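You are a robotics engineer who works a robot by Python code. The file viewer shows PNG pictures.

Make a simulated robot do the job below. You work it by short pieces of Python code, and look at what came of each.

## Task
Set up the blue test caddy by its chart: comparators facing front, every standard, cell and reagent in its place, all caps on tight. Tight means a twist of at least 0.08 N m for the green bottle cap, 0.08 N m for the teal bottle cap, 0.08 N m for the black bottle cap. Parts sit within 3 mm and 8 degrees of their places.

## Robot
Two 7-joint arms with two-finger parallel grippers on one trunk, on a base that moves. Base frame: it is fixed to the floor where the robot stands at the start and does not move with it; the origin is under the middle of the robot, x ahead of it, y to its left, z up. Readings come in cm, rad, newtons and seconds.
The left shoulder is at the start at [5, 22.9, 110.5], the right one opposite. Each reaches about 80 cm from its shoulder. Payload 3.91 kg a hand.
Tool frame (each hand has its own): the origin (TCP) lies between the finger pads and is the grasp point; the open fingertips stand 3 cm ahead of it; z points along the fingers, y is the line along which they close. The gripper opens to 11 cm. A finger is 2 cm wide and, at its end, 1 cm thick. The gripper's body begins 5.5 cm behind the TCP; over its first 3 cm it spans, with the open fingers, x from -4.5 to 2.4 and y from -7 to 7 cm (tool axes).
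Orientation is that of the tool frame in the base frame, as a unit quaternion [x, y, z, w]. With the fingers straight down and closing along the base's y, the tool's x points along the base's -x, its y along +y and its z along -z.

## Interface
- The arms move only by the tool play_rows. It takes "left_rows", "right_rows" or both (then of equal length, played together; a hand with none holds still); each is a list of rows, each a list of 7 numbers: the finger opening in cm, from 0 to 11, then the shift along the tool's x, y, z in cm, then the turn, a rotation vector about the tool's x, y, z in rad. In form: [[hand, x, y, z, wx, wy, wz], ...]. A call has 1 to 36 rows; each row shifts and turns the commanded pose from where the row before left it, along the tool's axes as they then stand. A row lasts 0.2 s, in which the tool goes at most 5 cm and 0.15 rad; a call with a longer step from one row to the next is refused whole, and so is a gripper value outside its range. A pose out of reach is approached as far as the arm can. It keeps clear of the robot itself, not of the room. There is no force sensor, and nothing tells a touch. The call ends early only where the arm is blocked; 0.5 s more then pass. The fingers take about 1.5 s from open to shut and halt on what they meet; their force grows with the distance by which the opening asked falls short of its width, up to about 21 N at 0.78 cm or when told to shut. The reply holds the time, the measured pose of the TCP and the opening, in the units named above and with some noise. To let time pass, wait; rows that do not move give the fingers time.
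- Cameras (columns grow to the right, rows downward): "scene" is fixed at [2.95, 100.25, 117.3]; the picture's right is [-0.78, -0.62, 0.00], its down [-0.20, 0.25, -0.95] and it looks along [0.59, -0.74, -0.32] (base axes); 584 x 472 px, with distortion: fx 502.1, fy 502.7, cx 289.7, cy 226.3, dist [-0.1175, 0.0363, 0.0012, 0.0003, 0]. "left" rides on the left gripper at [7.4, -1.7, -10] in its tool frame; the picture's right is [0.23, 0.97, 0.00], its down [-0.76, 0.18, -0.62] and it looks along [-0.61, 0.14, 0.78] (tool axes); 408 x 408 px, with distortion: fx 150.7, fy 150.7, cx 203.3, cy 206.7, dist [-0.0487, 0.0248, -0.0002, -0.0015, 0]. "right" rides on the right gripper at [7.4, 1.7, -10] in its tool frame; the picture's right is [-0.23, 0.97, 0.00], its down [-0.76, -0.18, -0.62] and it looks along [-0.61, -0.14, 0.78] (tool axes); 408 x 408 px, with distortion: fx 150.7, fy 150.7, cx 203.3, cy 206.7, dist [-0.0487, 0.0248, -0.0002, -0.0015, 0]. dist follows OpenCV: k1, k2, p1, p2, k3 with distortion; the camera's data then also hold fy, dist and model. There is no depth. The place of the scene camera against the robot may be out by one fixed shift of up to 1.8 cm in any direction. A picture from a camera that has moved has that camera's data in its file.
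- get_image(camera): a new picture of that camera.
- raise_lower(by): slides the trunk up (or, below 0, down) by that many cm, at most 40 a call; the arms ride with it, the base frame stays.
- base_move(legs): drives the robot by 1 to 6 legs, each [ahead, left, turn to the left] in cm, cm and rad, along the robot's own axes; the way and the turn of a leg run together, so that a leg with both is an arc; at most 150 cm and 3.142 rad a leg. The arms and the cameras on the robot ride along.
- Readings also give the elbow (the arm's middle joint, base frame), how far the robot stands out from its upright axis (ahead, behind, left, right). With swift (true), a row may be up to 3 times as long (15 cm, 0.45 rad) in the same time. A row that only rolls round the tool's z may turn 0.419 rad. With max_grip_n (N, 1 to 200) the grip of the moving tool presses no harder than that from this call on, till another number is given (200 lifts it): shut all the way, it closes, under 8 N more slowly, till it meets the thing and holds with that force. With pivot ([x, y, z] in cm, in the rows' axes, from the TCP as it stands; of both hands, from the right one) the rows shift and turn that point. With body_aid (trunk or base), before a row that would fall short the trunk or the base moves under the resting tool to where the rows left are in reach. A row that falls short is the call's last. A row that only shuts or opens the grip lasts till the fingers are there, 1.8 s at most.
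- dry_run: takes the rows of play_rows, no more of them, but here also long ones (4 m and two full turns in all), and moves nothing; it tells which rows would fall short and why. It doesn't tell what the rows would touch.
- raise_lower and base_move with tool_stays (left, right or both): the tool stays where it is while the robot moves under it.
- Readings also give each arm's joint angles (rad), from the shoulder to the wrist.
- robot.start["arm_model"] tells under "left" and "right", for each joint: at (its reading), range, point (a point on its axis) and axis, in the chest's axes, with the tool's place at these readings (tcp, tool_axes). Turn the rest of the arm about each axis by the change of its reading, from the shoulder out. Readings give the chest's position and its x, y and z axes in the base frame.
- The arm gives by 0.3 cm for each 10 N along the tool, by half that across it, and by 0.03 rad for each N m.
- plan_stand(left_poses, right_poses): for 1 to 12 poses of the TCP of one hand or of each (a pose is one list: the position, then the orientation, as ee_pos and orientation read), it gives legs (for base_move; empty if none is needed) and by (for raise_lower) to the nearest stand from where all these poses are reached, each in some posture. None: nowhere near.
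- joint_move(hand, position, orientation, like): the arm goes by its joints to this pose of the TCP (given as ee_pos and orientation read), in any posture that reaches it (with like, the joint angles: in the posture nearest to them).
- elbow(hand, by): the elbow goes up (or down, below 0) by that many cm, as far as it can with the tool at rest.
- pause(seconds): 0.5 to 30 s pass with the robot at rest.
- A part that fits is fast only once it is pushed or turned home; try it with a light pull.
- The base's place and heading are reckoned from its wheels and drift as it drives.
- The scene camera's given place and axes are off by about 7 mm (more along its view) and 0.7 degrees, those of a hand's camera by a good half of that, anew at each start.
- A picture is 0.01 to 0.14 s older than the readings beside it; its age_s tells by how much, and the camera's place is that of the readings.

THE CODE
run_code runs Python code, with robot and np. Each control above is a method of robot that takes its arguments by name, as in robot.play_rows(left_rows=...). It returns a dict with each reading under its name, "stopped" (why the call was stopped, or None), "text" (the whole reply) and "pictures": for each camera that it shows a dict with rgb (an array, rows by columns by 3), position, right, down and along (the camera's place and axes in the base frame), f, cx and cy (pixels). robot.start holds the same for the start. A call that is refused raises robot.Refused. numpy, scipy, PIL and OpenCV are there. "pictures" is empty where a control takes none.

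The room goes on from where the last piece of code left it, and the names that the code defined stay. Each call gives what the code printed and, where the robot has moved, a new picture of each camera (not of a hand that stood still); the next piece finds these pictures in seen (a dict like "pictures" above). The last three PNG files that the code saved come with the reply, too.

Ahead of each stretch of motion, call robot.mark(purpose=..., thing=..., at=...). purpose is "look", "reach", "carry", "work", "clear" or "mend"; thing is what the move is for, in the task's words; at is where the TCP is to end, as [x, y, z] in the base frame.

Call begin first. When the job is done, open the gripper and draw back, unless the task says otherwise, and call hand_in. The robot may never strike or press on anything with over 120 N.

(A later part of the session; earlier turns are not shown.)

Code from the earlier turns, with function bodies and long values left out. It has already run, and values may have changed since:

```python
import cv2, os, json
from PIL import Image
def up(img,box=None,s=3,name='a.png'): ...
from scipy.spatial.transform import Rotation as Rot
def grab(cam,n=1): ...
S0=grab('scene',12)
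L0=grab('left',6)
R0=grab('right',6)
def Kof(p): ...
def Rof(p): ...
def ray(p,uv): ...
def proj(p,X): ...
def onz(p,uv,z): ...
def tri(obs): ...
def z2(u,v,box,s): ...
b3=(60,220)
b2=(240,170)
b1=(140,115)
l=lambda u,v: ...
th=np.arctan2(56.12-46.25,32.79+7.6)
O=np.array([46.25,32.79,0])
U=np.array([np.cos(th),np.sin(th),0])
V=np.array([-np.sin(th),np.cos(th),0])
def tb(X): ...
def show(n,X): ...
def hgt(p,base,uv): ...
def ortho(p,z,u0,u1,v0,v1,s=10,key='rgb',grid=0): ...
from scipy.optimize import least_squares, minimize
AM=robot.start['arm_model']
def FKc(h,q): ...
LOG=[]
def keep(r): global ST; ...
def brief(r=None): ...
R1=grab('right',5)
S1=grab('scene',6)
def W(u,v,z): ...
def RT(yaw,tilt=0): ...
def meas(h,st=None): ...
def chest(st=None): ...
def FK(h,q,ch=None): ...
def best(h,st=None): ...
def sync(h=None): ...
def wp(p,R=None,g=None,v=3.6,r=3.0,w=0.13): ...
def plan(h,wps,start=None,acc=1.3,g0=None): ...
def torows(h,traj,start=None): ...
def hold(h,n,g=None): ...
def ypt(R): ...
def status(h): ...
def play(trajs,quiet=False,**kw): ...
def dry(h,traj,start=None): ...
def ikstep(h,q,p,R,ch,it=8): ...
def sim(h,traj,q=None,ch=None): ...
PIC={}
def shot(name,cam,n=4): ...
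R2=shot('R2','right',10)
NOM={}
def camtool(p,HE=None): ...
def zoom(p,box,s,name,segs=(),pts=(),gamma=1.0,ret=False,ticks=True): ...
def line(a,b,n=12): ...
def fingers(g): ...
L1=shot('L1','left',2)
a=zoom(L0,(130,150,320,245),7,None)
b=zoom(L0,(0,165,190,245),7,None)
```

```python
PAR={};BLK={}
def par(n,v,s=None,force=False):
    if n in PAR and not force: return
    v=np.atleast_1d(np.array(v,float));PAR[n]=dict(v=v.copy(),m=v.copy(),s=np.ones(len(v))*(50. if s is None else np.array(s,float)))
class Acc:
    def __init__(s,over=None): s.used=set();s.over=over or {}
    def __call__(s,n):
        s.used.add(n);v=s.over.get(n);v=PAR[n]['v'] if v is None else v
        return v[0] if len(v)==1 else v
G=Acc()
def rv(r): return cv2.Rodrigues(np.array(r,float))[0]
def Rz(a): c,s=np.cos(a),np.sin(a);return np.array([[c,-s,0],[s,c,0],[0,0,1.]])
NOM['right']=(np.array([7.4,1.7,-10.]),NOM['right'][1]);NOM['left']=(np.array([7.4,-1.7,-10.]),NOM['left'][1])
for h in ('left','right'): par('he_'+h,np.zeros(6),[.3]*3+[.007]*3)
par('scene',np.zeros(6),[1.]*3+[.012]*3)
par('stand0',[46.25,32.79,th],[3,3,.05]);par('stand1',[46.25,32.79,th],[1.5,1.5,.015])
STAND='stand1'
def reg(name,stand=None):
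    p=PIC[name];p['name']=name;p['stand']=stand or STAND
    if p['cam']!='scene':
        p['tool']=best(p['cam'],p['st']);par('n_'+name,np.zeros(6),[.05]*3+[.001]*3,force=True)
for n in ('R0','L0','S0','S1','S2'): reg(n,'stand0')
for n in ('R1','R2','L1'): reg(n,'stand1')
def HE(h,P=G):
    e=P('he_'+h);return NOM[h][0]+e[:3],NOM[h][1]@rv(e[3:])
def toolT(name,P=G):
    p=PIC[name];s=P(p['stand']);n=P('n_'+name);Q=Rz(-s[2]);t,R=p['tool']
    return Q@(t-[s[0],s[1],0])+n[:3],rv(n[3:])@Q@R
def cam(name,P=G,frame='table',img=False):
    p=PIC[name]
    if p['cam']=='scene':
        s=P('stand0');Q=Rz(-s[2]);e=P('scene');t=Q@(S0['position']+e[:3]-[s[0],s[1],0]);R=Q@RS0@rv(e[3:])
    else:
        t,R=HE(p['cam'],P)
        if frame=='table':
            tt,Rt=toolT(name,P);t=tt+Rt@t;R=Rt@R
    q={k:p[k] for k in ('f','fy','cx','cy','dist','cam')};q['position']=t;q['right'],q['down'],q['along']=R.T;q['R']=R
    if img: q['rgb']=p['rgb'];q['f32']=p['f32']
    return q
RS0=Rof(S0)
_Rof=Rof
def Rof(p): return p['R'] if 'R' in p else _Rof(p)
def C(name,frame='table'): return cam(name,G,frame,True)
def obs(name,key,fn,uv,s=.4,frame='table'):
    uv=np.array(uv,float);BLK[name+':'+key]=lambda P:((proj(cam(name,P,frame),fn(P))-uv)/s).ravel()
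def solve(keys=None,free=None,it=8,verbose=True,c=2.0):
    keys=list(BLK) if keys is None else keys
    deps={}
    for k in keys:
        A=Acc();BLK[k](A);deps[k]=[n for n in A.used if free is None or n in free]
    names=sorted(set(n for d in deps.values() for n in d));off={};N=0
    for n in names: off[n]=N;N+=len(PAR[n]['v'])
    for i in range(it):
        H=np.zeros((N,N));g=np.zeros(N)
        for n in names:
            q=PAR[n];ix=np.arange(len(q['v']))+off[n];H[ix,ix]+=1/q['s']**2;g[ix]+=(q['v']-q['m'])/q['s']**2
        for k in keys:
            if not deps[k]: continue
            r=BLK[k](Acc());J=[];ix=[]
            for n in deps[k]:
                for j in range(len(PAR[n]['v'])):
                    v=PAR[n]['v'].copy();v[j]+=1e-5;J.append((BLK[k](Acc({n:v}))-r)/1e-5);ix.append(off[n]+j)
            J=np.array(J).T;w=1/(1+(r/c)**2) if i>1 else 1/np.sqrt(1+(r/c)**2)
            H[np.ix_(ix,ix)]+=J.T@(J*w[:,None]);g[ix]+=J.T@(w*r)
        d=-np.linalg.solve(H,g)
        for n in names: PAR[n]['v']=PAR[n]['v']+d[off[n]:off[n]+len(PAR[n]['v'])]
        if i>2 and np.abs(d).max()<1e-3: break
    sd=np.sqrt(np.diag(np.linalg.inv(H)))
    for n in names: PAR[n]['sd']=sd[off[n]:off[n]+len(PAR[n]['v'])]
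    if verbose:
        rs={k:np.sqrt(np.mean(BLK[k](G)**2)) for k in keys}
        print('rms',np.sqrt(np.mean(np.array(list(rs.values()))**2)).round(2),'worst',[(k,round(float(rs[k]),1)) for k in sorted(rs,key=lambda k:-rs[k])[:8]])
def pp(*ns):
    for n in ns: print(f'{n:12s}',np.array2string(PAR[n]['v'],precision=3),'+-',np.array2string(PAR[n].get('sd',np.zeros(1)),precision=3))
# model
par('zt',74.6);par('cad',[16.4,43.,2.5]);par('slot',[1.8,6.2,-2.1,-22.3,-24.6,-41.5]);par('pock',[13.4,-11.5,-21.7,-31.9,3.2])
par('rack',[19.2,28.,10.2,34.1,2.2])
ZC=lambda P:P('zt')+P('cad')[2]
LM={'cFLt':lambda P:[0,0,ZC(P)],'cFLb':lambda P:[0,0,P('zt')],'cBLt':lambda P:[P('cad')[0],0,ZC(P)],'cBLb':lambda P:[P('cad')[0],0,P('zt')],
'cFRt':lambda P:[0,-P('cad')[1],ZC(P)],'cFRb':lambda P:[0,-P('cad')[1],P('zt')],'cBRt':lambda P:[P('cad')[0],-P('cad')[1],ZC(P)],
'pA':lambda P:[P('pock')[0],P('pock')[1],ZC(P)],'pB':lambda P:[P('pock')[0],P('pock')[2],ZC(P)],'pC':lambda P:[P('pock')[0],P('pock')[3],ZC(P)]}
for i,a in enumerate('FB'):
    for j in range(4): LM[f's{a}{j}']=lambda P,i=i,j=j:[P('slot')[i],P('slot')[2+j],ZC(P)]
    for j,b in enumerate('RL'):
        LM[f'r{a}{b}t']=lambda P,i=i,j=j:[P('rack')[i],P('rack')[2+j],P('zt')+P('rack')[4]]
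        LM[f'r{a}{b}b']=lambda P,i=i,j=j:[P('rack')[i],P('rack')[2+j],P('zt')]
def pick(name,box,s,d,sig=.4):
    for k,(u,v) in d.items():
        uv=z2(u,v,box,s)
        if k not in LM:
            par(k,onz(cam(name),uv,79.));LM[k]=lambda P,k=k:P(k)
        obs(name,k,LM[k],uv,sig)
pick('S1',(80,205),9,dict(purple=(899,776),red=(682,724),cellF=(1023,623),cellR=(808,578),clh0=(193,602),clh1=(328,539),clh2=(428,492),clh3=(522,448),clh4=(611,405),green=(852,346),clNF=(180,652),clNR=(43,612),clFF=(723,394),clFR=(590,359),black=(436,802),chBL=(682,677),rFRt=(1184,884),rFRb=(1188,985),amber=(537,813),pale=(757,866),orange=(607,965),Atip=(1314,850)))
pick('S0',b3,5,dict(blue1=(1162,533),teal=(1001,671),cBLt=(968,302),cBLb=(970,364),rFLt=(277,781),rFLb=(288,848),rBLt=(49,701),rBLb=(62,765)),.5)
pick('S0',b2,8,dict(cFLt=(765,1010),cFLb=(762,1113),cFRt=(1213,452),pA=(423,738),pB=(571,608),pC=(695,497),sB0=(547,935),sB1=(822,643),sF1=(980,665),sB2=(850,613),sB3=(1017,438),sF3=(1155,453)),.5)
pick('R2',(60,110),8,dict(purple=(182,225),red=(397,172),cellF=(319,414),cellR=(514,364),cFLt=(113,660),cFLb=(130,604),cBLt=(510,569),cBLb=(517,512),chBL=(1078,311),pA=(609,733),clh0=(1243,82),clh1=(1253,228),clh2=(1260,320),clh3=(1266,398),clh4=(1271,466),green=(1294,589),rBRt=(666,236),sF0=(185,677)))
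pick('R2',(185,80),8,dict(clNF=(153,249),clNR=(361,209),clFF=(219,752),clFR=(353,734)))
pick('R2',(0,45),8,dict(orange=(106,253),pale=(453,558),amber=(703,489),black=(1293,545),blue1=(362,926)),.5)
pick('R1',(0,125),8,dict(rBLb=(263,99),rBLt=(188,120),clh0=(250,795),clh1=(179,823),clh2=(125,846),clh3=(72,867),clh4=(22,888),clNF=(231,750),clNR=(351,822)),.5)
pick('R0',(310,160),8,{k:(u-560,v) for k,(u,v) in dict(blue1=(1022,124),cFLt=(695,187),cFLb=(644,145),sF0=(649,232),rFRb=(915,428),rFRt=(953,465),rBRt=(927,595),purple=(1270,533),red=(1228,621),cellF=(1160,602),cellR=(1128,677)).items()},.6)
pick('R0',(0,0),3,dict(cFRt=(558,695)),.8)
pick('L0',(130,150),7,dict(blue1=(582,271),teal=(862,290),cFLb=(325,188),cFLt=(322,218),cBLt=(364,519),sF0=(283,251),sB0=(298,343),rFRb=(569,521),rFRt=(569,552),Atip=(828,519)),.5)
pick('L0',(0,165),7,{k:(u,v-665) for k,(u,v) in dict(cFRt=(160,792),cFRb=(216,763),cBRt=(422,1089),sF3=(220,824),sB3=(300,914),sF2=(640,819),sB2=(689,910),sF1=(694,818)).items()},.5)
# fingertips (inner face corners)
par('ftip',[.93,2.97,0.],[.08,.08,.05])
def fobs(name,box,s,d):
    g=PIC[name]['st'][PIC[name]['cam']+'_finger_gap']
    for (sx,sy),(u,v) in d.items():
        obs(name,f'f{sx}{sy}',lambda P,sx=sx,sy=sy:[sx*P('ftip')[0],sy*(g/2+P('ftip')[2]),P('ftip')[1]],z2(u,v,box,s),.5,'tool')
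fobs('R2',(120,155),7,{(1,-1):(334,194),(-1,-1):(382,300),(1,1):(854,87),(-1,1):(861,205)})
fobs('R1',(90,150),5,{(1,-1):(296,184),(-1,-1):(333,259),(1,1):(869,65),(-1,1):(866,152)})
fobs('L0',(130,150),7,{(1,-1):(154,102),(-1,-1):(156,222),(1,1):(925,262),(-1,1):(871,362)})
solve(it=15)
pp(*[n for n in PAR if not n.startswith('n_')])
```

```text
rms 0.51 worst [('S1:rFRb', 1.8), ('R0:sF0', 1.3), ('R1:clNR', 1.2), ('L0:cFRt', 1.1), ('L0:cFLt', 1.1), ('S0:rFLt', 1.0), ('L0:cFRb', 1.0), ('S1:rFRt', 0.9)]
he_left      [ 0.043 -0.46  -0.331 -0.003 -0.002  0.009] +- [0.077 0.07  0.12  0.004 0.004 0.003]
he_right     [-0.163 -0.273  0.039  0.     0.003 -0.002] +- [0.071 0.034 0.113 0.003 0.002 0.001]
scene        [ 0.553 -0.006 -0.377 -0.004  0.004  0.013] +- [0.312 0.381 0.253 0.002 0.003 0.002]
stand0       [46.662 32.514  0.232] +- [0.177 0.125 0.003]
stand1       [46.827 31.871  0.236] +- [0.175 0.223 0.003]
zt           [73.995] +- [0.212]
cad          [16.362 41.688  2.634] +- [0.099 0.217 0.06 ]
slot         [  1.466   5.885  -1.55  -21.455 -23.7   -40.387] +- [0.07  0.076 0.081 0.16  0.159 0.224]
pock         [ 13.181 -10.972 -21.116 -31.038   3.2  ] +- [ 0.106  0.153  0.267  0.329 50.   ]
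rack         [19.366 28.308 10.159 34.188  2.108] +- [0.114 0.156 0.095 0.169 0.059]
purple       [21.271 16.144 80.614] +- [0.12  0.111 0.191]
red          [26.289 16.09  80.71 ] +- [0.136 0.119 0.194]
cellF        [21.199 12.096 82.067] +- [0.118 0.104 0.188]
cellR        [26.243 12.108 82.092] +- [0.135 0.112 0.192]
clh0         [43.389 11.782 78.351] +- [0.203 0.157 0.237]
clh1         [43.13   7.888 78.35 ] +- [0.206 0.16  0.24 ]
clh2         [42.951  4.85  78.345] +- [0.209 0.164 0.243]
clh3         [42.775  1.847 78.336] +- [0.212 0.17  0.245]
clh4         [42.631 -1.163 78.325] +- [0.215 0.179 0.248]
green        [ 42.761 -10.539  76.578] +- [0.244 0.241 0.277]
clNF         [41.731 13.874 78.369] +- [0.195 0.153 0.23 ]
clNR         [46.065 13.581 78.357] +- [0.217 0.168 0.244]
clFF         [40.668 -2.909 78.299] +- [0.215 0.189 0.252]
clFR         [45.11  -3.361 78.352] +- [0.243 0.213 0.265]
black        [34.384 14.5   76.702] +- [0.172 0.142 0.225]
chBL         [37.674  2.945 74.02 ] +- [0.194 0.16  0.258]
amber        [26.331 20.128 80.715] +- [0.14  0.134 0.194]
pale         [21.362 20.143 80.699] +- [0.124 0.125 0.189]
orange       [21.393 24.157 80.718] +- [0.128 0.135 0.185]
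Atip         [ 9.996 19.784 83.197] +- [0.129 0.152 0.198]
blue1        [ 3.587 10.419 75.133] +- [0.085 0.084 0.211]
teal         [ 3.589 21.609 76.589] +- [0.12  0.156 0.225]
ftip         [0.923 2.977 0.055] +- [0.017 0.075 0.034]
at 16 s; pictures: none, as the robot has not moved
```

```python
def useStand(name):
    global O,U,V,STAND
    STAND=name;s=G(name);O=np.array([s[0],s[1],0]);U=np.array([np.cos(s[2]),np.sin(s[2]),0]);V=np.array([-np.sin(s[2]),np.cos(s[2]),0])
useStand('stand1')
def onplane(p,uv,ax,val):
    d=ray(p,uv);o=p['position'];return o+d*(val-o[ax])/d[ax]
s=C('S1');r2=C('R2');r1=C('R1');zt=G('zt')
B8=(185,80)
print('ledge base',onz(r2,z2(600,60,B8,8),zt),onz(r2,z2(535,660,B8,8),zt),onz(s,z2(0,1098,(0,100),5),zt),onz(s,z2(885,662,(0,100),5),zt))
print('ledge top',onplane(s,z2(0,985,(0,100),5),0,52),onplane(r2,z2(570,690,B8,8),0,52),onplane(r2,z2(690,0,B8,8),0,52))
print('nb base corner',onz(r2,z2(638,722,B8,8),78.2),onz(r2,z2(970,660,B8,8),78.2),'support',onz(r2,z2(700,829,B8,8),78.2),onz(r2,z2(1005,768,B8,8),78.2))
v0=onz(r2,z2(638,722,B8,8),78.2)[1];v1=onz(r2,z2(700,829,B8,8),78.2)[1]
print('nb top-left',onplane(s,z2(560,183,(0,100),5),1,v0),'bottom',onplane(s,z2(425,615,(0,100),5),1,v0))
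ut=onplane(s,z2(560,183,(0,100),5),1,v0)[0]
print('nb top-right',onplane(s,z2(1062,80,(0,100),5),0,ut))
print('nb support apex',onplane(s,z2(648,268,(0,100),5),1,v1),'low',onplane(s,z2(765,612,(0,100),5),1,v1))
print('nb 2nd support apex',tb(W(0,0,0)),onplane(s,z2(940,203,(0,100),5),0,onplane(s,z2(648,268,(0,100),5),1,v1)[0]))
print('chart FL',onz(s,z2(842,378,b3,5),zt),'top-left',onplane(s,z2(100,268,b1,7),1,2.95),'FR',onz(s,z2(1268,48,b3,5),zt),'top right',onplane(s,z2(848,72,b1,7),0,35.4))
print('supports',onz(r2,z2(1116,476,(60,110),8),zt+.2),onz(r2,z2(1216,783,(60,110),8),zt+.2),onplane(r2,z2(1030,958,(60,110),8),1,-4.3))
bb=(200,165)
print('B bottom',onz(r2,z2(480,405,bb,16),zt),onz(r2,z2(625,378,bb,16),zt),'shoulder',onz(r2,z2(525,675,bb,16),zt+6.5),onz(r2,z2(668,645,bb,16),zt+6.5))
print('B left edge in scene',ray(s,z2(888,200,(80,205),9)),[onplane(s,z2(888,200,(80,205),9),1,v) for v in (-19,-20,-21)])
print('pH top',[onz(r2,z2(u,v,bb,16),zt+4.3) for u,v in ((725,738),(690,1005),(552,1003),(560,800),(622,780),(620,838),(610,962))])
print('green chart',[onz(r2,z2(u,v,bb,16),zt) for u,v in ((190,975),(520,925),(190,950),(520,900))])
print('table edge',onz(r1,z2(40,440,(0,0),4),zt),onz(r1,z2(280,645,(0,0),4),zt))
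print('robot',tb(ST['chest position']))
```

```text
ledge base [52.32 12.91 73.99] [52.46 -6.73 73.99] [52.91 28.35 73.99] [ 51.57 -22.89  73.99]
ledge top [52.   27.93 78.49] [52.   -2.64 78.91] [52.   16.33 79.3 ]
nb base corner [54.86 -5.97 78.2 ] [65.93 -6.19 78.2 ] support [ 58.5  -13.68  78.2 ] [ 70.05 -13.46  78.2 ]
nb top-left [ 53.82  -5.97 101.29] bottom [65.91 -5.97 79.95]
nb top-right [ 53.82 -45.98 101.25]
nb support apex [ 56.37 -13.68  96.01] low [ 51.28 -13.68  79.59]
nb 2nd support apex [0. 0. 0.] [ 56.37 -37.09  95.44]
chart FL [20.33  2.94 73.99] top-left [ 34.92   2.95 100.31] FR [ 19.75 -38.68  73.99] top right [ 35.4  -40.69 100.  ]
supports [37.11 -4.77 74.19] [ 36.88 -31.05  74.19] [32.93 -4.3  92.08]
B bottom [ 45.44 -19.63  73.99] [ 48.81 -19.66  73.99] shoulder [ 45.22 -20.78  80.49] [ 48.43 -20.55  80.49]
B left edge in scene [ 0.59 -0.75 -0.31] [array([ 47.85, -19.  ,  77.15]), array([ 48.63, -20.  ,  76.73]), array([ 49.41, -21.  ,  76.31])]
pH top [array([ 50.72, -31.51,  78.29]), array([ 50.63, -54.55,  78.29]), array([ 45.81, -51.76,  78.29]), array([ 46.29, -33.81,  78.29]), array([ 47.99, -33.16,  78.29]), array([ 47.98, -37.44,  78.29]), array([ 47.77, -48.42,  78.29])]
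green chart [array([ 33.24, -54.96,  73.99]), array([ 45.41, -55.51,  73.99]), array([ 33.63, -52.35,  73.99]), array([ 45.48, -52.91,  73.99])]
table edge [23.79 36.   73.99] [35.44 36.35 73.99]
robot [ 15.59  72.01 110.49]
at 16 s; pictures: none, as the robot has not moved
```

```python
print('nb base corner',onz(r2,z2(638,722,B8,8),74.2),onz(r2,z2(700,829,B8,8),74.2))
v0=onz(r2,z2(638,722,B8,8),74.2)[1];v1=onz(r2,z2(700,829,B8,8),74.2)[1]
print('nb top-left',onplane(s,z2(560,183,(0,100),5),1,v0),'apex',onplane(s,z2(648,268,(0,100),5),1,v1),'low',onplane(s,z2(765,612,(0,100),5),1,v1))
from scipy.spatial import cKDTree
def quad(a,b,c,d,st=.7):
    a,b,c,d=map(np.array,(a,b,c,d));n=int(max(np.linalg.norm(b-a),np.linalg.norm(c-d))/st)+2;m=int(max(np.linalg.norm(d-a),np.linalg.norm(c-b))/st)+2
    s,t=np.meshgrid(np.linspace(0,1,n),np.linspace(0,1,m));s=s.reshape(-1,1);t=t.reshape(-1,1)
    return (a*(1-s)+b*s)*(1-t)+(d*(1-s)+c*s)*t
def chartpts(uf,ut,ub,v0,v1,sup):
    o=[quad([uf,v0,74],[uf,v1,74],[ut,v1,100.4],[ut,v0,100.4])]
    ua=uf+(ut-uf)*.8
    for v in sup: o.append(quad([uf,v,74],[ub,v,74],[ua,v,95],[ua,v,95]))
    return np.vstack(o)
OBST={'chart':chartpts(20.2,35.4,37.2,3,-39.5,(-4.7,-31.5)),'nb':chartpts(73,57,55.5,-9.5,-52,(-17.5,-44)),
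      'ledge':quad([52.3,36,78.9],[52.3,-53,78.9],[54.5,-53,78.9],[54.5,36,78.9]),
      'gchart':chartpts(33,48,50,-55,-97,(-63,))}
TREES={k:cKDTree(v) for k,v in OBST.items()}
def boxpts(x0,x1,y0,y1,z0,z1,st=1.2):
    g=np.stack(np.meshgrid(*[np.linspace(a,b,max(2,int((b-a)/st)+1)) for a,b in ((x0,x1),(y0,y1),(z0,z1))]),-1).reshape(-1,3)
    return g
GB=boxpts(-4.5,2.4,-7,7,-10.5,-5.5)
def tbs(X): X=np.array(X)-O;return np.stack([X@U,X@V,X[...,2]],-1)
def body(h,q,ch):
    p,R,pts,axs=FK(h,q,ch);sg=1 if h=='right' else -1
    return {'upper':(line(pts[1],pts[3],10),5.5),'elbow':(pts[3][None],6.5),'fore':(line(pts[3],pts[5],16),4.5),'wrist':(line(pts[5],p-R[:,2]*13,5),4.5),
            'grip':(p+GB@R.T,0.),'cam':(p+np.array([[8.3,1.7*sg,-11.]])@R.T,2.5)}
def clear(h,q,ch,skip=()):
    b=(99,'')
    for k,(X,r) in body(h,q,ch).items():
        X=tbs(X)
        for o,t in TREES.items():
            if o in skip: continue
            d=t.query(X)[0].min()-r
            if d<b[0]: b=(round(float(d),1),k+'/'+o)
    return b
def mkch(u,v,phi,z):
    a=np.radians(phi);x=np.cos(a)*U+np.sin(a)*V
    return W(u,v,z),np.stack([x,np.cross([0,0,1],x),[0,0,1]],1)
def swiv(h,q,ch):
    pts=FK(h,q,ch)[2];s,e,w=pts[1],pts[3],pts[5];n=(w-s)/np.linalg.norm(w-s)
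    upv=np.array([0,0,1.])-n*n[2];upv/=np.linalg.norm(upv);out=np.cross(n,upv)*(1 if h=='right' else -1)
    return np.degrees(np.arctan2((e-s)@upv,(e-s)@out))
def iksw(h,p,R,ch,sw,q0):
    lo,hi=np.array(AM[h]['range']).T
    def f(q):
        pc,Rc,_,_=FK(h,q,ch);return np.r_[(pc-p),20*Rot.from_matrix(Rc@R.T).as_rotvec(),(swiv(h,q,ch)-sw)*.03]
    r=least_squares(f,np.clip(q0,lo+.01,hi-.01),bounds=(lo,hi),max_nfev=60)
    return r.x,np.linalg.norm(r.fun[:6])
qn=np.array(ST['right_joint angles']);print('swivel now',swiv('right',qn,chest()),clear('right',qn,chest()))
keys={'Bpick':(W(47,-21.2,78.7),RT(-90,30)),'Bplace':(W(13.2,-21.1,79.5),RT(-90,30)),'Apick':(W(10,19.8,79.3),RT(-60,0)),'Aplace':(W(13.2,-11,80),RT(-90,0)),'gpick':(W(42.8,-10.5,77.8),RT(-90,0)),'gplace':(W(13.2,-11,85),RT(-90,0))}
for st in [(30,62.5,-14,110.5),(36,62.5,-14,110.5)]:
    ch=mkch(*st);print(st,tb(FK('right',qn,ch)[2][1]))
    for k,(p,R) in keys.items():
        for sw in (0,30,60):
            q,e=iksw('right',p,R,ch,sw,[1.2,1.3,-1.4,1,1.2,-1.2,.5]);print('  ',k,sw,q,round(e,2),clear('right',q,ch),tb(FK('right',q,ch)[2][3]).round(0))
```

```text
nb base corner [ 56.85 -11.39  74.2 ] [ 61.06 -20.31  74.2 ]
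nb top-left [ 59.14 -11.39 100.25] apex [ 62.5  -20.31  94.46] low [ 57.03 -20.31  76.83]
swivel now -4.704084140833164 (14.1, 'grip/chart')
(30, 62.5, -14, 110.5) [ 29.31  39.07 110.5 ]
   Bpick 0 [ 0.34  1.31 -0.48  0.96  0.98 -1.01  1.03] 0.0 (-4.2, 'fore/chart') [ 27.   9. 103.]
   Bpick 30 [ 1.43  1.4  -2.01  0.96  1.37 -0.78  1.15] 0.0 (-1.8, 'fore/chart') [ 29.   8. 109.]
   Bpick 60 [ 1.78  1.32 -2.57  0.96  1.56 -0.68  1.16] 0.08 (-0.3, 'fore/chart') [ 31.   8. 111.]
   Bplace 0 [ 1.98  2.19 -2.04  1.03  1.28 -0.83  0.3 ] 0.0 (4.5, 'grip/chart') [  9.  17. 103.]
   Bplace 30 [ 1.57  2.07 -2.15  1.03  1.72 -0.58  0.33] 0.0 (4.5, 'grip/chart') [ 10.  15. 109.]
   Bplace 60 [ 1.05  1.93 -2.14  1.03  2.42 -0.35  0.06] 0.0 (4.5, 'grip/chart') [ 14.  12. 114.]
   Apick 0 [ 0.79  2.57 -2.34  2.25  1.49 -0.25  0.25] 0.27 (17.3, 'grip/chart') [  7.  26. 127.]
   Apick 30 [ 0.78  2.57 -2.34  2.25  1.49 -0.24  0.24] 0.16 (17.4, 'grip/chart') [  7.  26. 127.]
   Apick 60 [ 0.78  2.57 -2.34  2.25  1.49 -0.23  0.24] 0.05 (17.5, 'grip/chart') [  7.  26. 127.]
   Aplace 0 [ 1.88  2.22 -1.93  1.12  1.45 -1.39  0.27] 0.0 (5.7, 'grip/chart') [  7.  18. 105.]
   Aplace 30 [ 1.43  2.11 -2.01  1.12  1.91 -1.11  0.24] 0.0 (5.7, 'grip/chart') [  9.  16. 112.]
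   Aplace 60 [ 0.89  2.   -1.98  1.12  2.46 -0.88  0.05] 0.0 (5.7, 'grip/chart') [ 13.  13. 117.]
   gpick 0 [ 2.09  1.59 -2.57  1.18  1.75 -1.13  0.88] 0.17 (-3.6, 'fore/chart') [ 23.   9. 109.]
   gpick 30 [-0.46  1.62 -0.12  1.16  1.87 -1.07  0.85] 0.0 (-2.9, 'fore/chart') [ 24.   8. 111.]
   gpick 60 [-0.75  1.9  -0.27  1.16  2.42 -0.82  0.66] 0.0 (-0.3, 'fore/chart') [ 30.   9. 116.]
   gplace 0 [ 1.74  2.23 -1.77  1.17  1.5  -1.47  0.29] 0.0 (8.2, 'grip/chart') [  7.  18. 107.]
   gplace 30 [ 1.26  2.16 -1.82  1.17  1.95 -1.18  0.24] 0.0 (8.2, 'grip/chart') [  8.  17. 115.]
   gplace 60 [ 0.74  2.09 -1.81  1.17  2.48 -0.95  0.04] 0.0 (8.2, 'grip/chart') [ 13.  14. 120.]
(36, 62.5, -14, 110.5) [ 35.31  39.07 110.5 ]
   Bpick 0 [-0.31  1.31  0.17  1.09  0.98 -0.99  0.98] 0.0 (-4.1, 'fore/chart') [ 28.  10. 103.]
   Bpick 30 [ 1.58  1.56 -2.17  1.09  1.33 -0.74  1.12] 0.0 (-1.1, 'fore/chart') [ 30.   9. 109.]
   Bpick 60 [ 1.94  1.54 -2.57  1.07  1.37 -0.72  1.12] 0.17 (-0.8, 'fore/chart') [ 30.   8. 110.]
   Bplace 0 [ 1.97  2.21 -2.01  0.86  1.44 -0.81  0.05] 0.0 (4.5, 'grip/chart') [ 14.  18. 103.]
   Bplace 30 [ 1.64  2.1  -2.21  0.86  1.94 -0.6   0.01] 0.0 (4.5, 'grip/chart') [ 15.  16. 108.]
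   Bplace 60 [ 1.28  1.96 -2.36  0.86  2.68 -0.43 -0.29] 0.0 (4.5, 'grip/chart') [ 18.  13. 112.]
   Apick 0 [ 0.78  2.57 -2.47  2.09 -0.84  0.2   2.49] 0.23 (17.3, 'grip/chart') [ 13.  26. 127.]
   Apick 30 [ 0.78  2.57 -2.47  2.09 -0.82  0.19  2.46] 0.15 (17.4, 'grip/chart') [ 13.  26. 127.]
   Apick 60 [ 0.77  2.57 -2.47  2.09 -0.79  0.19  2.44] 0.06 (17.5, 'grip/chart') [ 13.  26. 128.]
   Aplace 0 [ 1.87  2.25 -1.9   0.96  1.47 -1.39  0.08] 0.0 (5.7, 'grip/chart') [ 13.  19. 105.]
   Aplace 30 [ 1.5   2.15 -2.07  0.96  1.95 -1.15  0.05] 0.0 (5.7, 'grip/chart') [ 14.  17. 111.]
   Aplace 60 [ 1.09  2.02 -2.18  0.96  2.5  -0.95 -0.12] 0.0 (5.7, 'grip/chart') [ 18.  14. 115.]
   gpick 0 [ 2.34  1.89 -2.47  1.24  1.41 -1.36  0.8 ] 0.0 (-4.2, 'fore/chart') [ 23.  11. 103.]
   gpick 30 [ 1.12  1.71 -1.71  1.24  1.84 -1.05  0.78] 0.0 (-2.4, 'fore/chart') [ 26.  10. 111.]
   gpick 60 [-0.33  1.85 -0.7   1.24  2.39 -0.79  0.58] 0.0 (0.3, 'fore/chart') [ 32.   9. 117.]
   gplace 0 [ 1.73  2.26 -1.76  1.03  1.51 -1.47  0.11] 0.0 (8.2, 'grip/chart') [ 12.  19. 107.]
   gplace 30 [ 1.33  2.19 -1.9   1.03  1.98 -1.21  0.06] 0.0 (8.2, 'grip/chart') [ 13.  17. 114.]
   gplace 60 [ 0.9   2.1  -1.99  1.03  2.52 -1.01 -0.12] 0.0 (8.2, 'grip/chart') [ 17.  15. 119.]
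at 16 s; pictures: none, as the robot has not moved
```

```python
OBST['nb']=chartpts(73.5,58,56,-10.5,-53,(-19.5,-46));TREES['nb']=cKDTree(OBST['nb'])
print('blue table stretcher',onz(r1,z2(625,705,(0,0),4),35.4),onz(r1,z2(778,912,(0,0),4),35.4),'ours',onz(r1,z2(575,610,(0,0),4),35.4),onz(r1,z2(380,345,(0,0),4),35.4),onz(r1,z2(190,68,(0,0),4),35.4))
def center(us,vs,phi,h='right'):
    a=np.radians(phi);y=-22.9 if h=='right' else 22.9
    return us-(5*np.cos(a)-y*np.sin(a)),vs-(5*np.sin(a)+y*np.cos(a)),phi
def nowstand():
    c,Rc=chest();t=tb(c);return t[0],t[1],np.degrees(np.arctan2(Rc[:,0]@V,Rc[:,0]@U)),t[2]
def report(h,tr,q=None,ch=None,every=3,skip=()):
    ch=ch or chest();o=sim(h,tr,q,ch);cl=[clear(h,q,ch,skip) for q,e in o]
    for i in sorted(set(list(range(every-1,len(tr),every))+[len(tr)-1])):
        print(' ',i,tb(tr[i][0]).round(1),o[i][0],round(o[i][1],3),cl[i],tb(FK(h,o[i][0],ch)[2][3]).round(0))
    print('  min clearance',min(cl),'max err',round(max(e for q,e in o),3));return o[-1][0]
def simbase(h,q,a,b,pose,n=20):
    for s_ in np.linspace(0,1,n):
        ch=mkch(*(np.array(a)*(1-s_)+np.array(b)*s_));q,e=ikstep(h,q,pose[0],pose[1],ch)
    print('after base',q,e,clear(h,q,ch));return q
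print(nowstand())
sync('right')
tr=plan('right',[wp(W(46,-2,96),RT(-90,30))])
q1=report('right',tr)
for us,vs,phi in ((55,43,-25),(60,43,-25)):
    LS=center(us,vs,phi)+(110.5,);print(LS)
    q2=simbase('right',q1,nowstand(),LS,tr[-1][:2])
    tr2=plan('right',[wp(W(47,-16,87.5)),wp(W(47,-21.2,78.7))],start=tr[-1][:2])
    q3=report('right',tr2,q2,mkch(*LS))
```

```text
blue table stretcher [60.19 32.65 35.4 ] [105.25  32.14  35.4 ] ours [46.84 35.03 35.4 ] [17.99 34.98 35.4 ] [ 1.92 36.29 35.4 ]
(np.float64(15.591889412998164), np.float64(72.00898772895904), np.float64(-13.21737480690873), np.float64(110.49))
  2 [42.  13.1 97.5] [ 1.61  1.5  -1.49  1.92  1.16 -1.76  1.69] 0.0 (9.3, 'grip/chart') [ 12.  18. 111.]
  5 [44.6  3.1 96.5] [ 1.59  1.41 -1.51  1.53  1.07 -1.59  1.44] 0.0 (3.1, 'grip/chart') [ 15.  18. 111.]
  8 [46. -2. 96.] [ 1.58  1.32 -1.52  1.28  1.05 -1.49  1.3 ] 0.0 (3.6, 'grip/chart') [ 18.  18. 111.]
  min clearance (3.1, 'grip/chart') max err 0.0
(np.float64(60.14641925867877), np.float64(65.86753963184279), -25, 110.5)
after base [ 1.61  2.35 -1.52  1.99  1.21 -1.29  0.81] 7.353541340278155e-16 (3.6, 'grip/chart')
  2 [46.3 -6.2 93.4] [ 1.63  2.24 -1.61  1.82  1.18 -1.2   0.78] 0.0 (3.9, 'grip/chart') [ 28.  27. 109.]
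  5 [ 46.9 -14.7  88.2] [ 1.68  1.99 -1.8   1.4   1.23 -1.    0.67] 0.0 (4.2, 'grip/nb') [ 33.  21. 109.]
  8 [ 47.  -20.1  80.6] [ 1.73  1.71 -2.23  0.97  1.58 -0.67  0.51] 0.0 (3.7, 'fore/chart') [ 40.  16. 109.]
  10 [ 47.  -21.2  78.7] [ 1.71  1.6  -2.43  0.84  1.88 -0.55  0.39] 0.0 (3.4, 'grip/ledge') [ 43.  15. 109.]
  min clearance (3.3, 'fore/chart') max err 0.0
(np.float64(65.14641925867876), np.float64(65.86753963184279), -25, 110.5)
after base [ 1.62  2.45 -1.51  1.92  1.26 -1.24  0.64] 1.6971911608451249e-15 (3.6, 'grip/chart')
  2 [46.3 -6.2 93.4] [ 1.65  2.33 -1.6   1.76  1.23 -1.17  0.62] 0.0 (3.9, 'grip/chart') [ 32.  30. 109.]
  5 [ 46.9 -14.7  88.2] [ 1.73  2.07 -1.8   1.34  1.27 -0.99  0.51] 0.0 (4.2, 'grip/nb') [ 36.  23. 108.]
  8 [ 47.  -20.1  80.6] [ 1.91  1.8  -2.31  0.89  1.6  -0.7   0.32] 0.0 (4.9, 'grip/nb') [ 43.  17. 107.]
  10 [ 47.  -21.2  78.7] [ 1.91  1.66 -2.57  0.75  2.02 -0.57  0.17] 0.133 (3.5, 'grip/nb') [ 46.  15. 108.]
  min clearance (3.5, 'grip/nb') max err 0.133
at 16 s; pictures: none, as the robot has not moved
```

```python
robot.mark(purpose='reach',thing='reagent bottle B',at=list(W(47,-21.2,78.7)))
tr=plan('right',[wp(W(46,8,97),RT(-90,28),g=5.5,r=5),wp(W(47,-3,95),RT(-90,30))])
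report('right',tr,every=20)
play({'right':tr})
shot('R3','right');reg('R3')
def legto(u,v,phi):
    "one leg (an arc) that ends at this stand"
    a=nowstand();dphi=np.radians(phi-a[2]);d=(Rz(-np.radians(a[2]))@[u-a[0],v-a[1],0])[:2]
    if abs(dphi)>1e-4:
        s_,c_=np.sin(dphi)/dphi,(1-np.cos(dphi))/dphi;d=np.linalg.solve(np.array([[s_,-c_],[c_,s_]]),d)
    return [float(d[0]),float(d[1]),float(dphi)]
LS=center(55,43.5,-25);print(LS,legto(*LS))
zoom(PIC['R3'],(150,60,310,240),7,'a.png')
```

```text
9 [47. -3. 95.] [ 1.56  1.28 -1.53  1.19  1.06 -1.44  1.28] 0.0 (4.6, 'grip/chart') [ 19.  18. 110.]
  min clearance (4.3, 'grip/chart') max err 0.0
right t=18.2 tcp [46.95 -3.03 94.96] yaw/tilt/roll [-90.3  30.   -0.4] gap 5.51 | err [-0.05 -0.03 -0.04] [-2.  6. -4.] | elbow [ 19.  18. 110.] q [1.592, 1.274, -1.567, 1.187, 1.066, -1.442, 1.283] chest z 110.46
(np.float64(60.14641925867877), np.float64(66.36753963184279), -25) [44.05101404274521, 9.404673803127622, -0.2056456041478753]
at 18 s; pictures: scene, right, a.png
```

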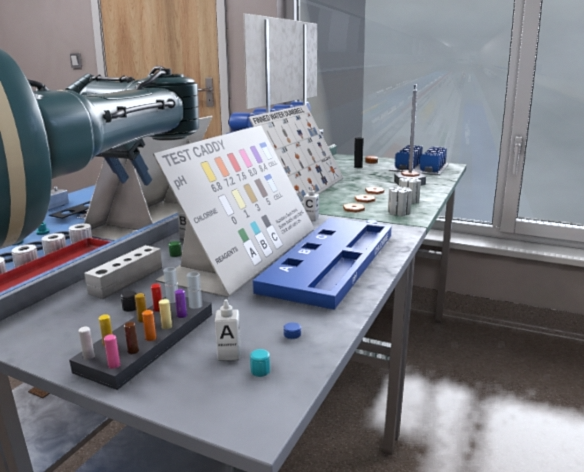

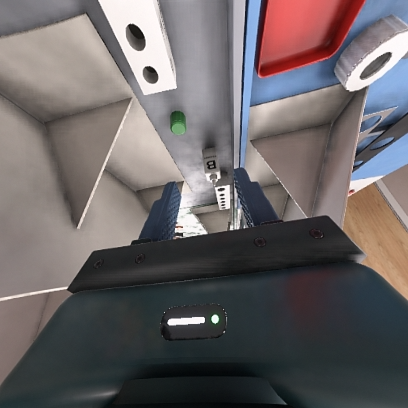

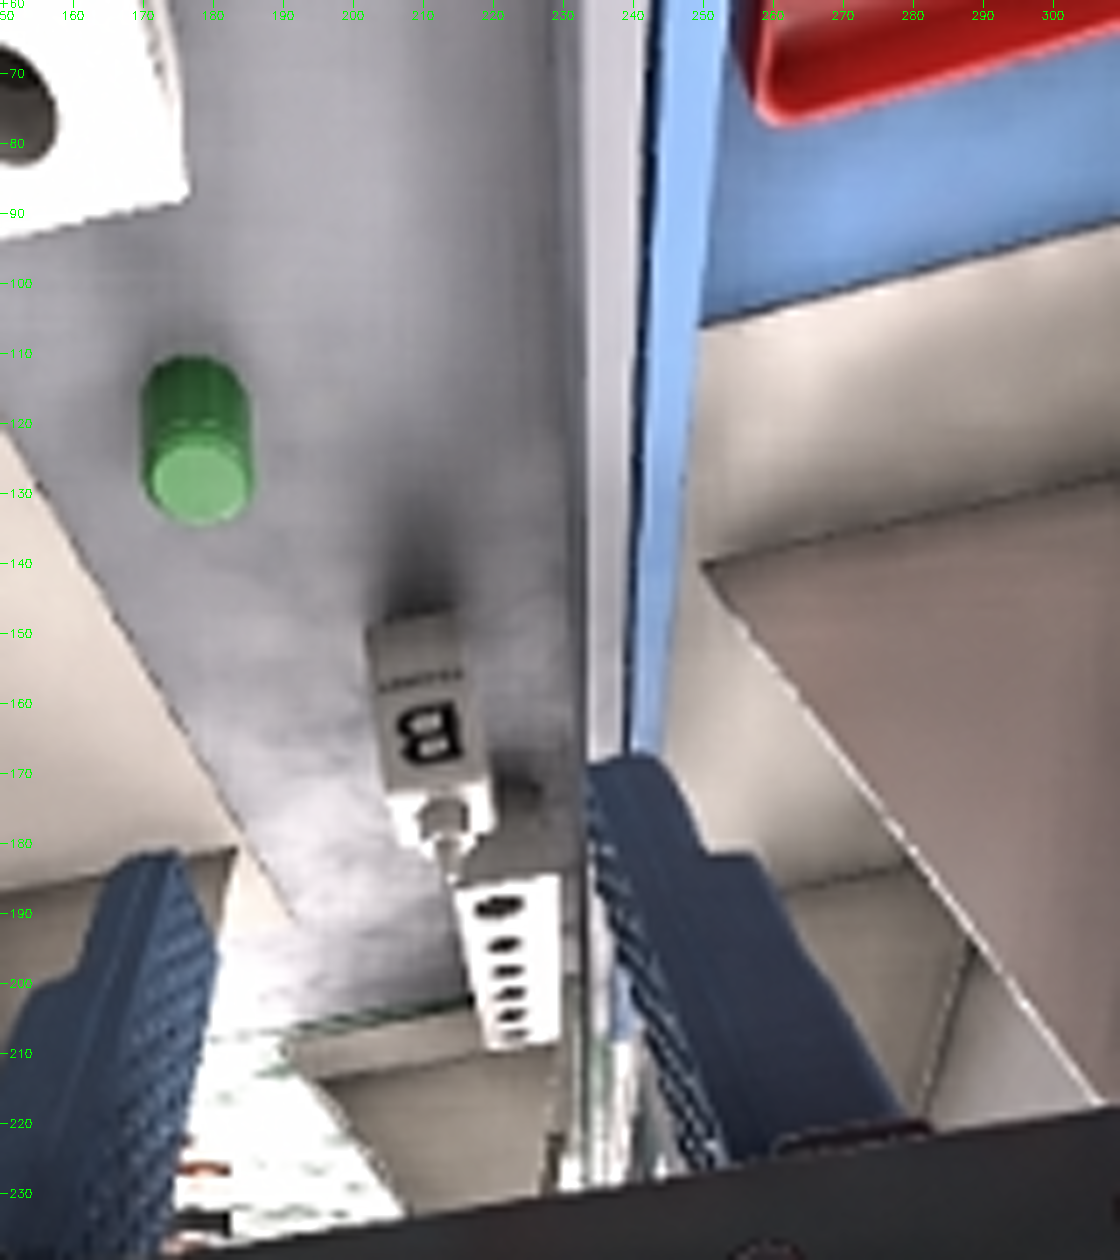

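```python
def newstand(name,sig=(.6,.6,.008)):
    par(name,G(STAND),[3,3,.05],force=True);prev=STAND
    c=np.array(ST['chest position']);
    # drift is measured at the robot, not at the frame's origin
    def f(P,prev=prev,name=name,c=c):
        a=P(prev);b=P(name);pa=(Rz(-a[2])@[c[0]-a[0],c[1]-a[1],0])[:2];pb=(Rz(-b[2])@[c[0]-b[0],c[1]-b[1],0])[:2]
        return np.r_[pb-pa,b[2]-a[2]]/np.array(sig)
    BLK['drift:'+name]=f;useStand(name)
r=keep(robot.base_move(legs=[legto(*LS)],tool_stays='right'))
print(r['stopped'],nowstand());newstand('stand2');sync();status('right')
shot('R4','right');reg('R4')
zoom(PIC['R4'],(0,0,408,280),3.5,'a.png')
```

```text
None (np.float64(60.18145615250942), np.float64(66.6018222993951), np.float64(-24.830527692186294), np.float64(110.53))
right t=27.5 tcp [47.19 -2.88 94.95] yaw/tilt/roll [-89.7  30.1  -0.2] gap 5.51 | err [0. 0. 0.] [0. 0. 0.] | elbow [ 27.  29. 109.] q [1.637, 2.293, -1.56, 1.936, 1.175, -1.272, 0.817] chest z 110.53
at 28 s; pictures: scene, left, a.png
```

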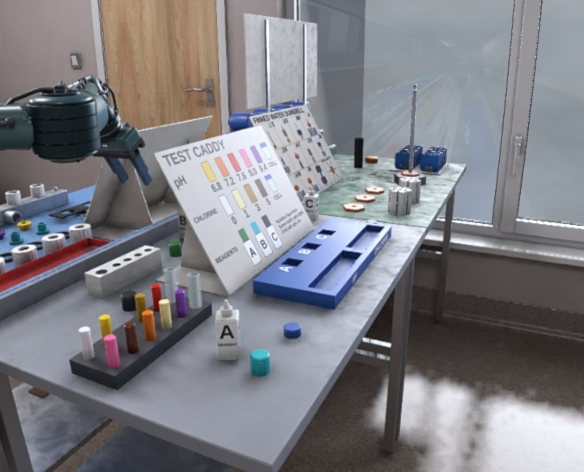

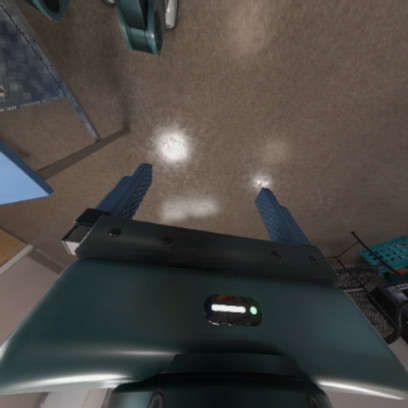

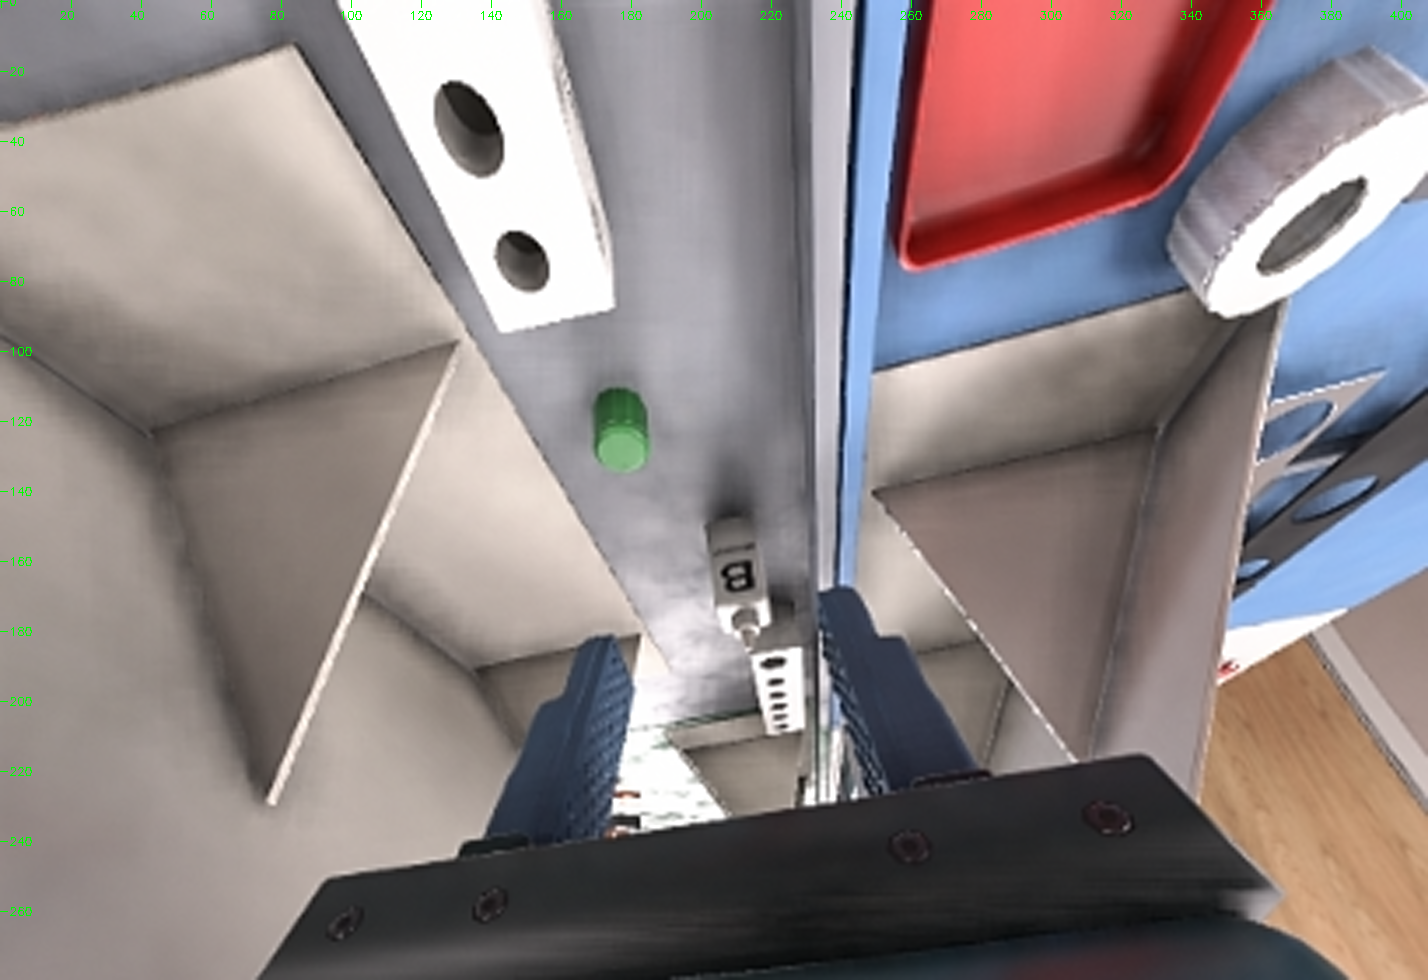

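```python
from scipy.ndimage import map_coordinates, gaussian_filter1d
BODY={'right':np.array([[0,375],[66,291],[91,247],[130,240],[324,212],[368,253],[408,283],[408,408],[0,408]]),
      'left':np.array([[0,345],[74,256],[76,247],[101,212],[318,243],[343,283],[408,372],[408,408],[0,408]])}
def gmask(name,held=()):
    p=PIC[name];m=np.zeros(p['rgb'].shape[:2],np.uint8)
    if p['cam']=='scene': return m
    cv2.fillPoly(m,[BODY[p['cam']].astype(np.int32)],1);c=cam(name,G,'tool');g=p['st'][p['cam']+'_finger_gap']/2
    for s_ in (-1,1):
        for (z0,z1,t,w) in ((3,0,1.0,1.0),(.4,-3.6,1.5,1.05),(-3.4,-5.5,2.0,1.3)):
            X=np.array([[x,s_*y,z] for x in (-w,w) for y in (g,g+t) for z in (z0,z1)])
            cv2.fillConvexPoly(m,cv2.convexHull(np.round(proj(c,X)).astype(np.int32)),1)
    return cv2.dilate(m,np.ones((5,5),np.uint8))
def seg(a,b,n=10,m=.1):
    a=np.array(a,float);b=np.array(b,float);t=np.linspace(m,1-m,n)[:,None];X=a+(b-a)*t
    return np.stack([X,X+(b-a)/np.linalg.norm(b-a)*.02],1)
def circ(c,r,n=16,a0=0,a1=2*np.pi,R=None):
    a=a0+(np.arange(n)+.5)*(a1-a0)/n;f=lambda a:np.c_[np.cos(a),np.sin(a),0*a]*r
    X=np.stack([f(a),f(a+.02)],1)
    return (X if R is None else X@R.T)+np.array(c,float)
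def sil(c,r,z0,z1,eye,n=6,ax=None,m=.12):
    "the two outline lines of an upright cylinder"
    c=np.array(c,float);ax=np.array([0,0,1.]) if ax is None else ax
    d=eye-c;d=d-ax*(d@ax);D=np.linalg.norm(d);d=d/D;t=np.cross(ax,d);k=r/D;o=[]
    for s_ in (-1,1):
        e=r*(d*k+s_*t*np.sqrt(1-k*k));o.append(seg(c+e+ax*z0,c+e+ax*z1,n,m))
    return np.concatenate(o)
EDG={}
def edges(name,key,fn,search=2.,sig=.5,thr=6.,frame='table',occ=None,mask=True,chan=None):
    p=PIC[name];c=cam(name,G,frame);X=fn(G);a=proj(c,X[:,0]).reshape(-1,2);b=proj(c,X[:,1]).reshape(-1,2)
    t=b-a;t/=np.linalg.norm(t,axis=1)[:,None]+1e-12;nr=np.c_[-t[:,1],t[:,0]]
    H_,W_=p['rgb'].shape[:2];cc=(X[:,0]-c['position'])@c['R']
    ok=(cc[:,2]>.5)&(np.hypot(cc[:,0],cc[:,1])<2*cc[:,2])&(a[:,0]>3)&(a[:,1]>3)&(a[:,0]<W_-4)&(a[:,1]<H_-4)
    if 'mask' not in p: p['mask']=gmask(name)
    ai=np.clip(np.round(a).astype(int),0,[W_-1,H_-1])
    if mask: ok&=p['mask'][ai[:,1],ai[:,0]]==0
    if occ is not None: ok&=occ[ai[:,1],ai[:,0]]==0
    s_=np.arange(-search-1,search+1.01,.125);img=p['f32'] if chan is None else (p['f32']@np.array(chan,float))[...,None]
    prof=0
    for k in (-.7,0,.7):
        Q=a[:,None]+nr[:,None]*s_[None,:,None]+t[:,None]*k
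        prof=prof+np.stack([map_coordinates(img[...,j],[Q[...,1],Q[...,0]],order=1,mode='nearest') for j in range(img.shape[2])],-1)/3
    g=np.linalg.norm(gaussian_filter1d(prof,4.,axis=1,order=1,mode='nearest'),axis=2)*8
    gw=g*np.exp(-.5*(s_/(1.5*search))**2);gw[:,np.abs(s_)>search]=0
    i=gw.argmax(1);I=np.arange(len(i))
    for _ in range(4):
        i=np.clip(i,1,len(s_)-2);i=i+(g[I,i+1]>g[I,i]).astype(int)-((g[I,i-1]>g[I,i])&(g[I,i+1]<=g[I,i])).astype(int)
    i=np.clip(i,1,len(s_)-2);den=g[I,i-1]-2*g[I,i]+g[I,i+1]
    off=s_[i]+.125*np.clip(.5*(g[I,i-1]-g[I,i+1])/np.where(np.abs(den)<1e-9,-1,den),-1,1)
    ok&=(g[I,i]>thr)&(np.abs(off)<search)
    K=name+':'+key
    if ok.sum()==0: BLK.pop(K,None);EDG.pop(K,None);return 0
    m=(a+nr*off[:,None])[ok];n_=nr[ok];EDG[K]=(m,fn,frame)
    BLK[K]=lambda P:np.sum((proj(cam(name,P,frame),fn(P)[ok,0]).reshape(-1,2)-m)*n_,1)/sig
    return int(ok.sum())
def view(name,box,s,fname,extra=(),gamma=1.,only=None):
    im=zoom(PIC[name],box,s,None,gamma=gamma);f=lambda uv:((np.array(uv).reshape(-1,2)-[int(box[0]),int(box[1])]+.5)*s-.5)
    for K,(m,fn,fr) in EDG.items():
        if K.split(':')[0]==name and K in BLK and (only is None or any(o in K for o in only)):
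            for q in f(proj(cam(name,G,fr),fn(G)[:,0])):
                if np.abs(q).max()<1e4: cv2.circle(im,(int(round(q[0])),int(round(q[1]))),1,(255,0,0),-1)
            for q in f(m): cv2.circle(im,(int(round(q[0])),int(round(q[1]))),1,(0,255,0),-1)
    for X,fr in extra:
        for q in f(proj(cam(name,G,fr),X.reshape(-1,3) if X.ndim==2 else X[:,0])):
            if np.abs(q).max()<1e4: cv2.circle(im,(int(round(q[0])),int(round(q[1]))),1,(255,255,0),-1)
    if fname: Image.fromarray(im).save(fname)
    return im
# comparators: local x toward the number face, y toward the standard 0 end when facing front
par('blk',[4.3,4.3,.78,1.05,3.0,3.9,1.9,2.0])  # W,H,r small,r big,pitch,gap to cell,end margin small,end margin big
def blockgeo(P,n):
    Wd,H,rs,rb,pt,gp,m0,m1=P('blk');L=m0+pt*(n-1)+gp+m1
    ys=[L/2-m0-pt*i for i in range(n)]+[-L/2+m1]
    return Wd,H,L,ys,[rs]*n+[rb]
def blocktop(P,n,parts='rh'):
    Wd,H,L,ys,rs=blockgeo(P,n);o=[]
    if 'r' in parts:
        c=[[-Wd/2,L/2,H],[Wd/2,L/2,H],[Wd/2,-L/2,H],[-Wd/2,-L/2,H]]
        o+=[seg(c[0],c[1],6,.15),seg(c[1],c[2],20,.04),seg(c[2],c[3],6,.15),seg(c[3],c[0],20,.04)]
    if 'h' in parts: o+=[circ([0,y,H],r,12) for y,r in zip(ys,rs)]
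    return np.concatenate(o)
def put(X,pose,z): return X@Rz(pose[2]).T+[pose[0],pose[1],z]
par('Cl0',[43.,5.3,np.pi-.06]);par('pH0',[48.3,-41.3,np.pi])
fCl0=lambda P:put(blocktop(P,4),P('Cl0'),P('zt'));fpH0=lambda P:put(blocktop(P,5),P('pH0'),P('zt'))
par('cap',[1.28,2.6]);par('green0',[42.76,-10.54])
def cyl(name,cf,rf,hf,frame='table',parts='tsb'):
    def f(P):
        c=np.array(cf(P),float);r=rf(P);h=hf(P);eye=cam(name,P,frame)['position'];o=[]
        a=np.arctan2(eye[1]-c[1],eye[0]-c[0])
        if 't' in parts: o.append(circ(c+[0,0,h],r,10,a+np.pi/2,a+1.5*np.pi))
        if 'n' in parts: o.append(circ(c+[0,0,h],r,8,a-1.2,a+1.2))
        if 's' in parts: o.append(sil(c,r,0,h,eye,5))
        if 'b' in parts: o.append(circ(c,r,8,a-1.2,a+1.2))
        return np.concatenate(o)
    return f
capf=lambda name,k,parts='tsb':cyl(name,lambda P:[*P(k),P('zt')],lambda P:P('cap')[0],lambda P:P('cap')[1],parts=parts)
pick('R3',(150,60),7,dict(green=(201,484),clFR=(189,196)))
pick('R3',(150,60),7,dict(sup2=(238,846),Btip=(452,884)));pick('R2',(60,110),8,dict(sup2=(1216,783),sup1=(1116,476)))
pick('R4',(0,0),3.5,dict(green=(622,452),clFR=(614,307),clFF=(499,333),chBL=(294,43),sup1=(459,340),sup2=(641,633)),.6)
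fobs('R3',(150,60),7,{(1,-1):(176,851),(-1,-1):(220,960),(1,1):(585,765)})
solve(it=5)
for it,sr in enumerate((2.5,1.5)):
    for n in ('R1','R2','R3','R4','S1'): edges(n,'Cl0',fCl0,sr,thr=20)
    for n in ('R3','R4'): edges(n,'pH0',fpH0,sr*.7,thr=20,sig=.7)
    for n in ('R3','R4'): edges(n,'green0',capf(n,'green0'),sr)
    solve(it=5)
pp('he_right','stand1','stand2','zt','blk','Cl0','pH0','cap','green0','ftip')
view('R4',(110,10,260,225),6,'a.png');view('R2',(190,90,250,235),8,'b.png')
```

```text
rms 0.5 worst [('S1:rFRb', 1.8), ('R0:sF0', 1.3), ('R1:clNR', 1.2), ('L0:cFRt', 1.1), ('L0:cFLt', 1.1), ('R2:chBL', 1.1), ('L0:cFRb', 1.0), ('S0:rFLt', 0.9)]
rms 0.62 worst [('R3:Cl0', 2.0), ('R4:Cl0', 1.9), ('S1:rFRb', 1.8), ('R2:chBL', 1.6), ('R1:Cl0', 1.5), ('R2:Cl0', 1.4), ('R1:clNR', 1.4), ('R0:sF0', 1.2)]
rms 0.57 worst [('S1:rFRb', 1.8), ('R2:chBL', 1.7), ('R1:clNR', 1.5), ('R2:Cl0', 1.3), ('L0:cFLt', 1.2), ('R0:sF0', 1.2), ('R1:Cl0', 1.1), ('L0:cFRb', 1.1)]
he_right     [-0.151 -0.243  0.007  0.001  0.001 -0.001] +- [0.057 0.025 0.106 0.002 0.001 0.001]
stand1       [46.764 32.05   0.235] +- [0.129 0.151 0.002]
stand2       [46.914 31.827  0.245] +- [0.141 0.172 0.003]
zt           [74.099] +- [0.156]
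blk          [4.355 4.376 0.849 1.097 3.005 3.898 1.911 2.032] +- [0.034 0.077 0.007 0.022 0.014 0.042 0.023 0.043]
Cl0          [43.04   5.273  3.078] +- [0.134 0.108 0.003]
pH0          [ 48.068 -41.071   3.115] +- [0.183 0.219 0.005]
cap          [1.411 2.605] +- [0.021 0.081]
green0       [ 42.766 -10.398] +- [0.135 0.11 ]
ftip         [0.927 2.971 0.066] +- [0.016 0.075 0.029]
at 28 s; pictures: a.png, b.png
```

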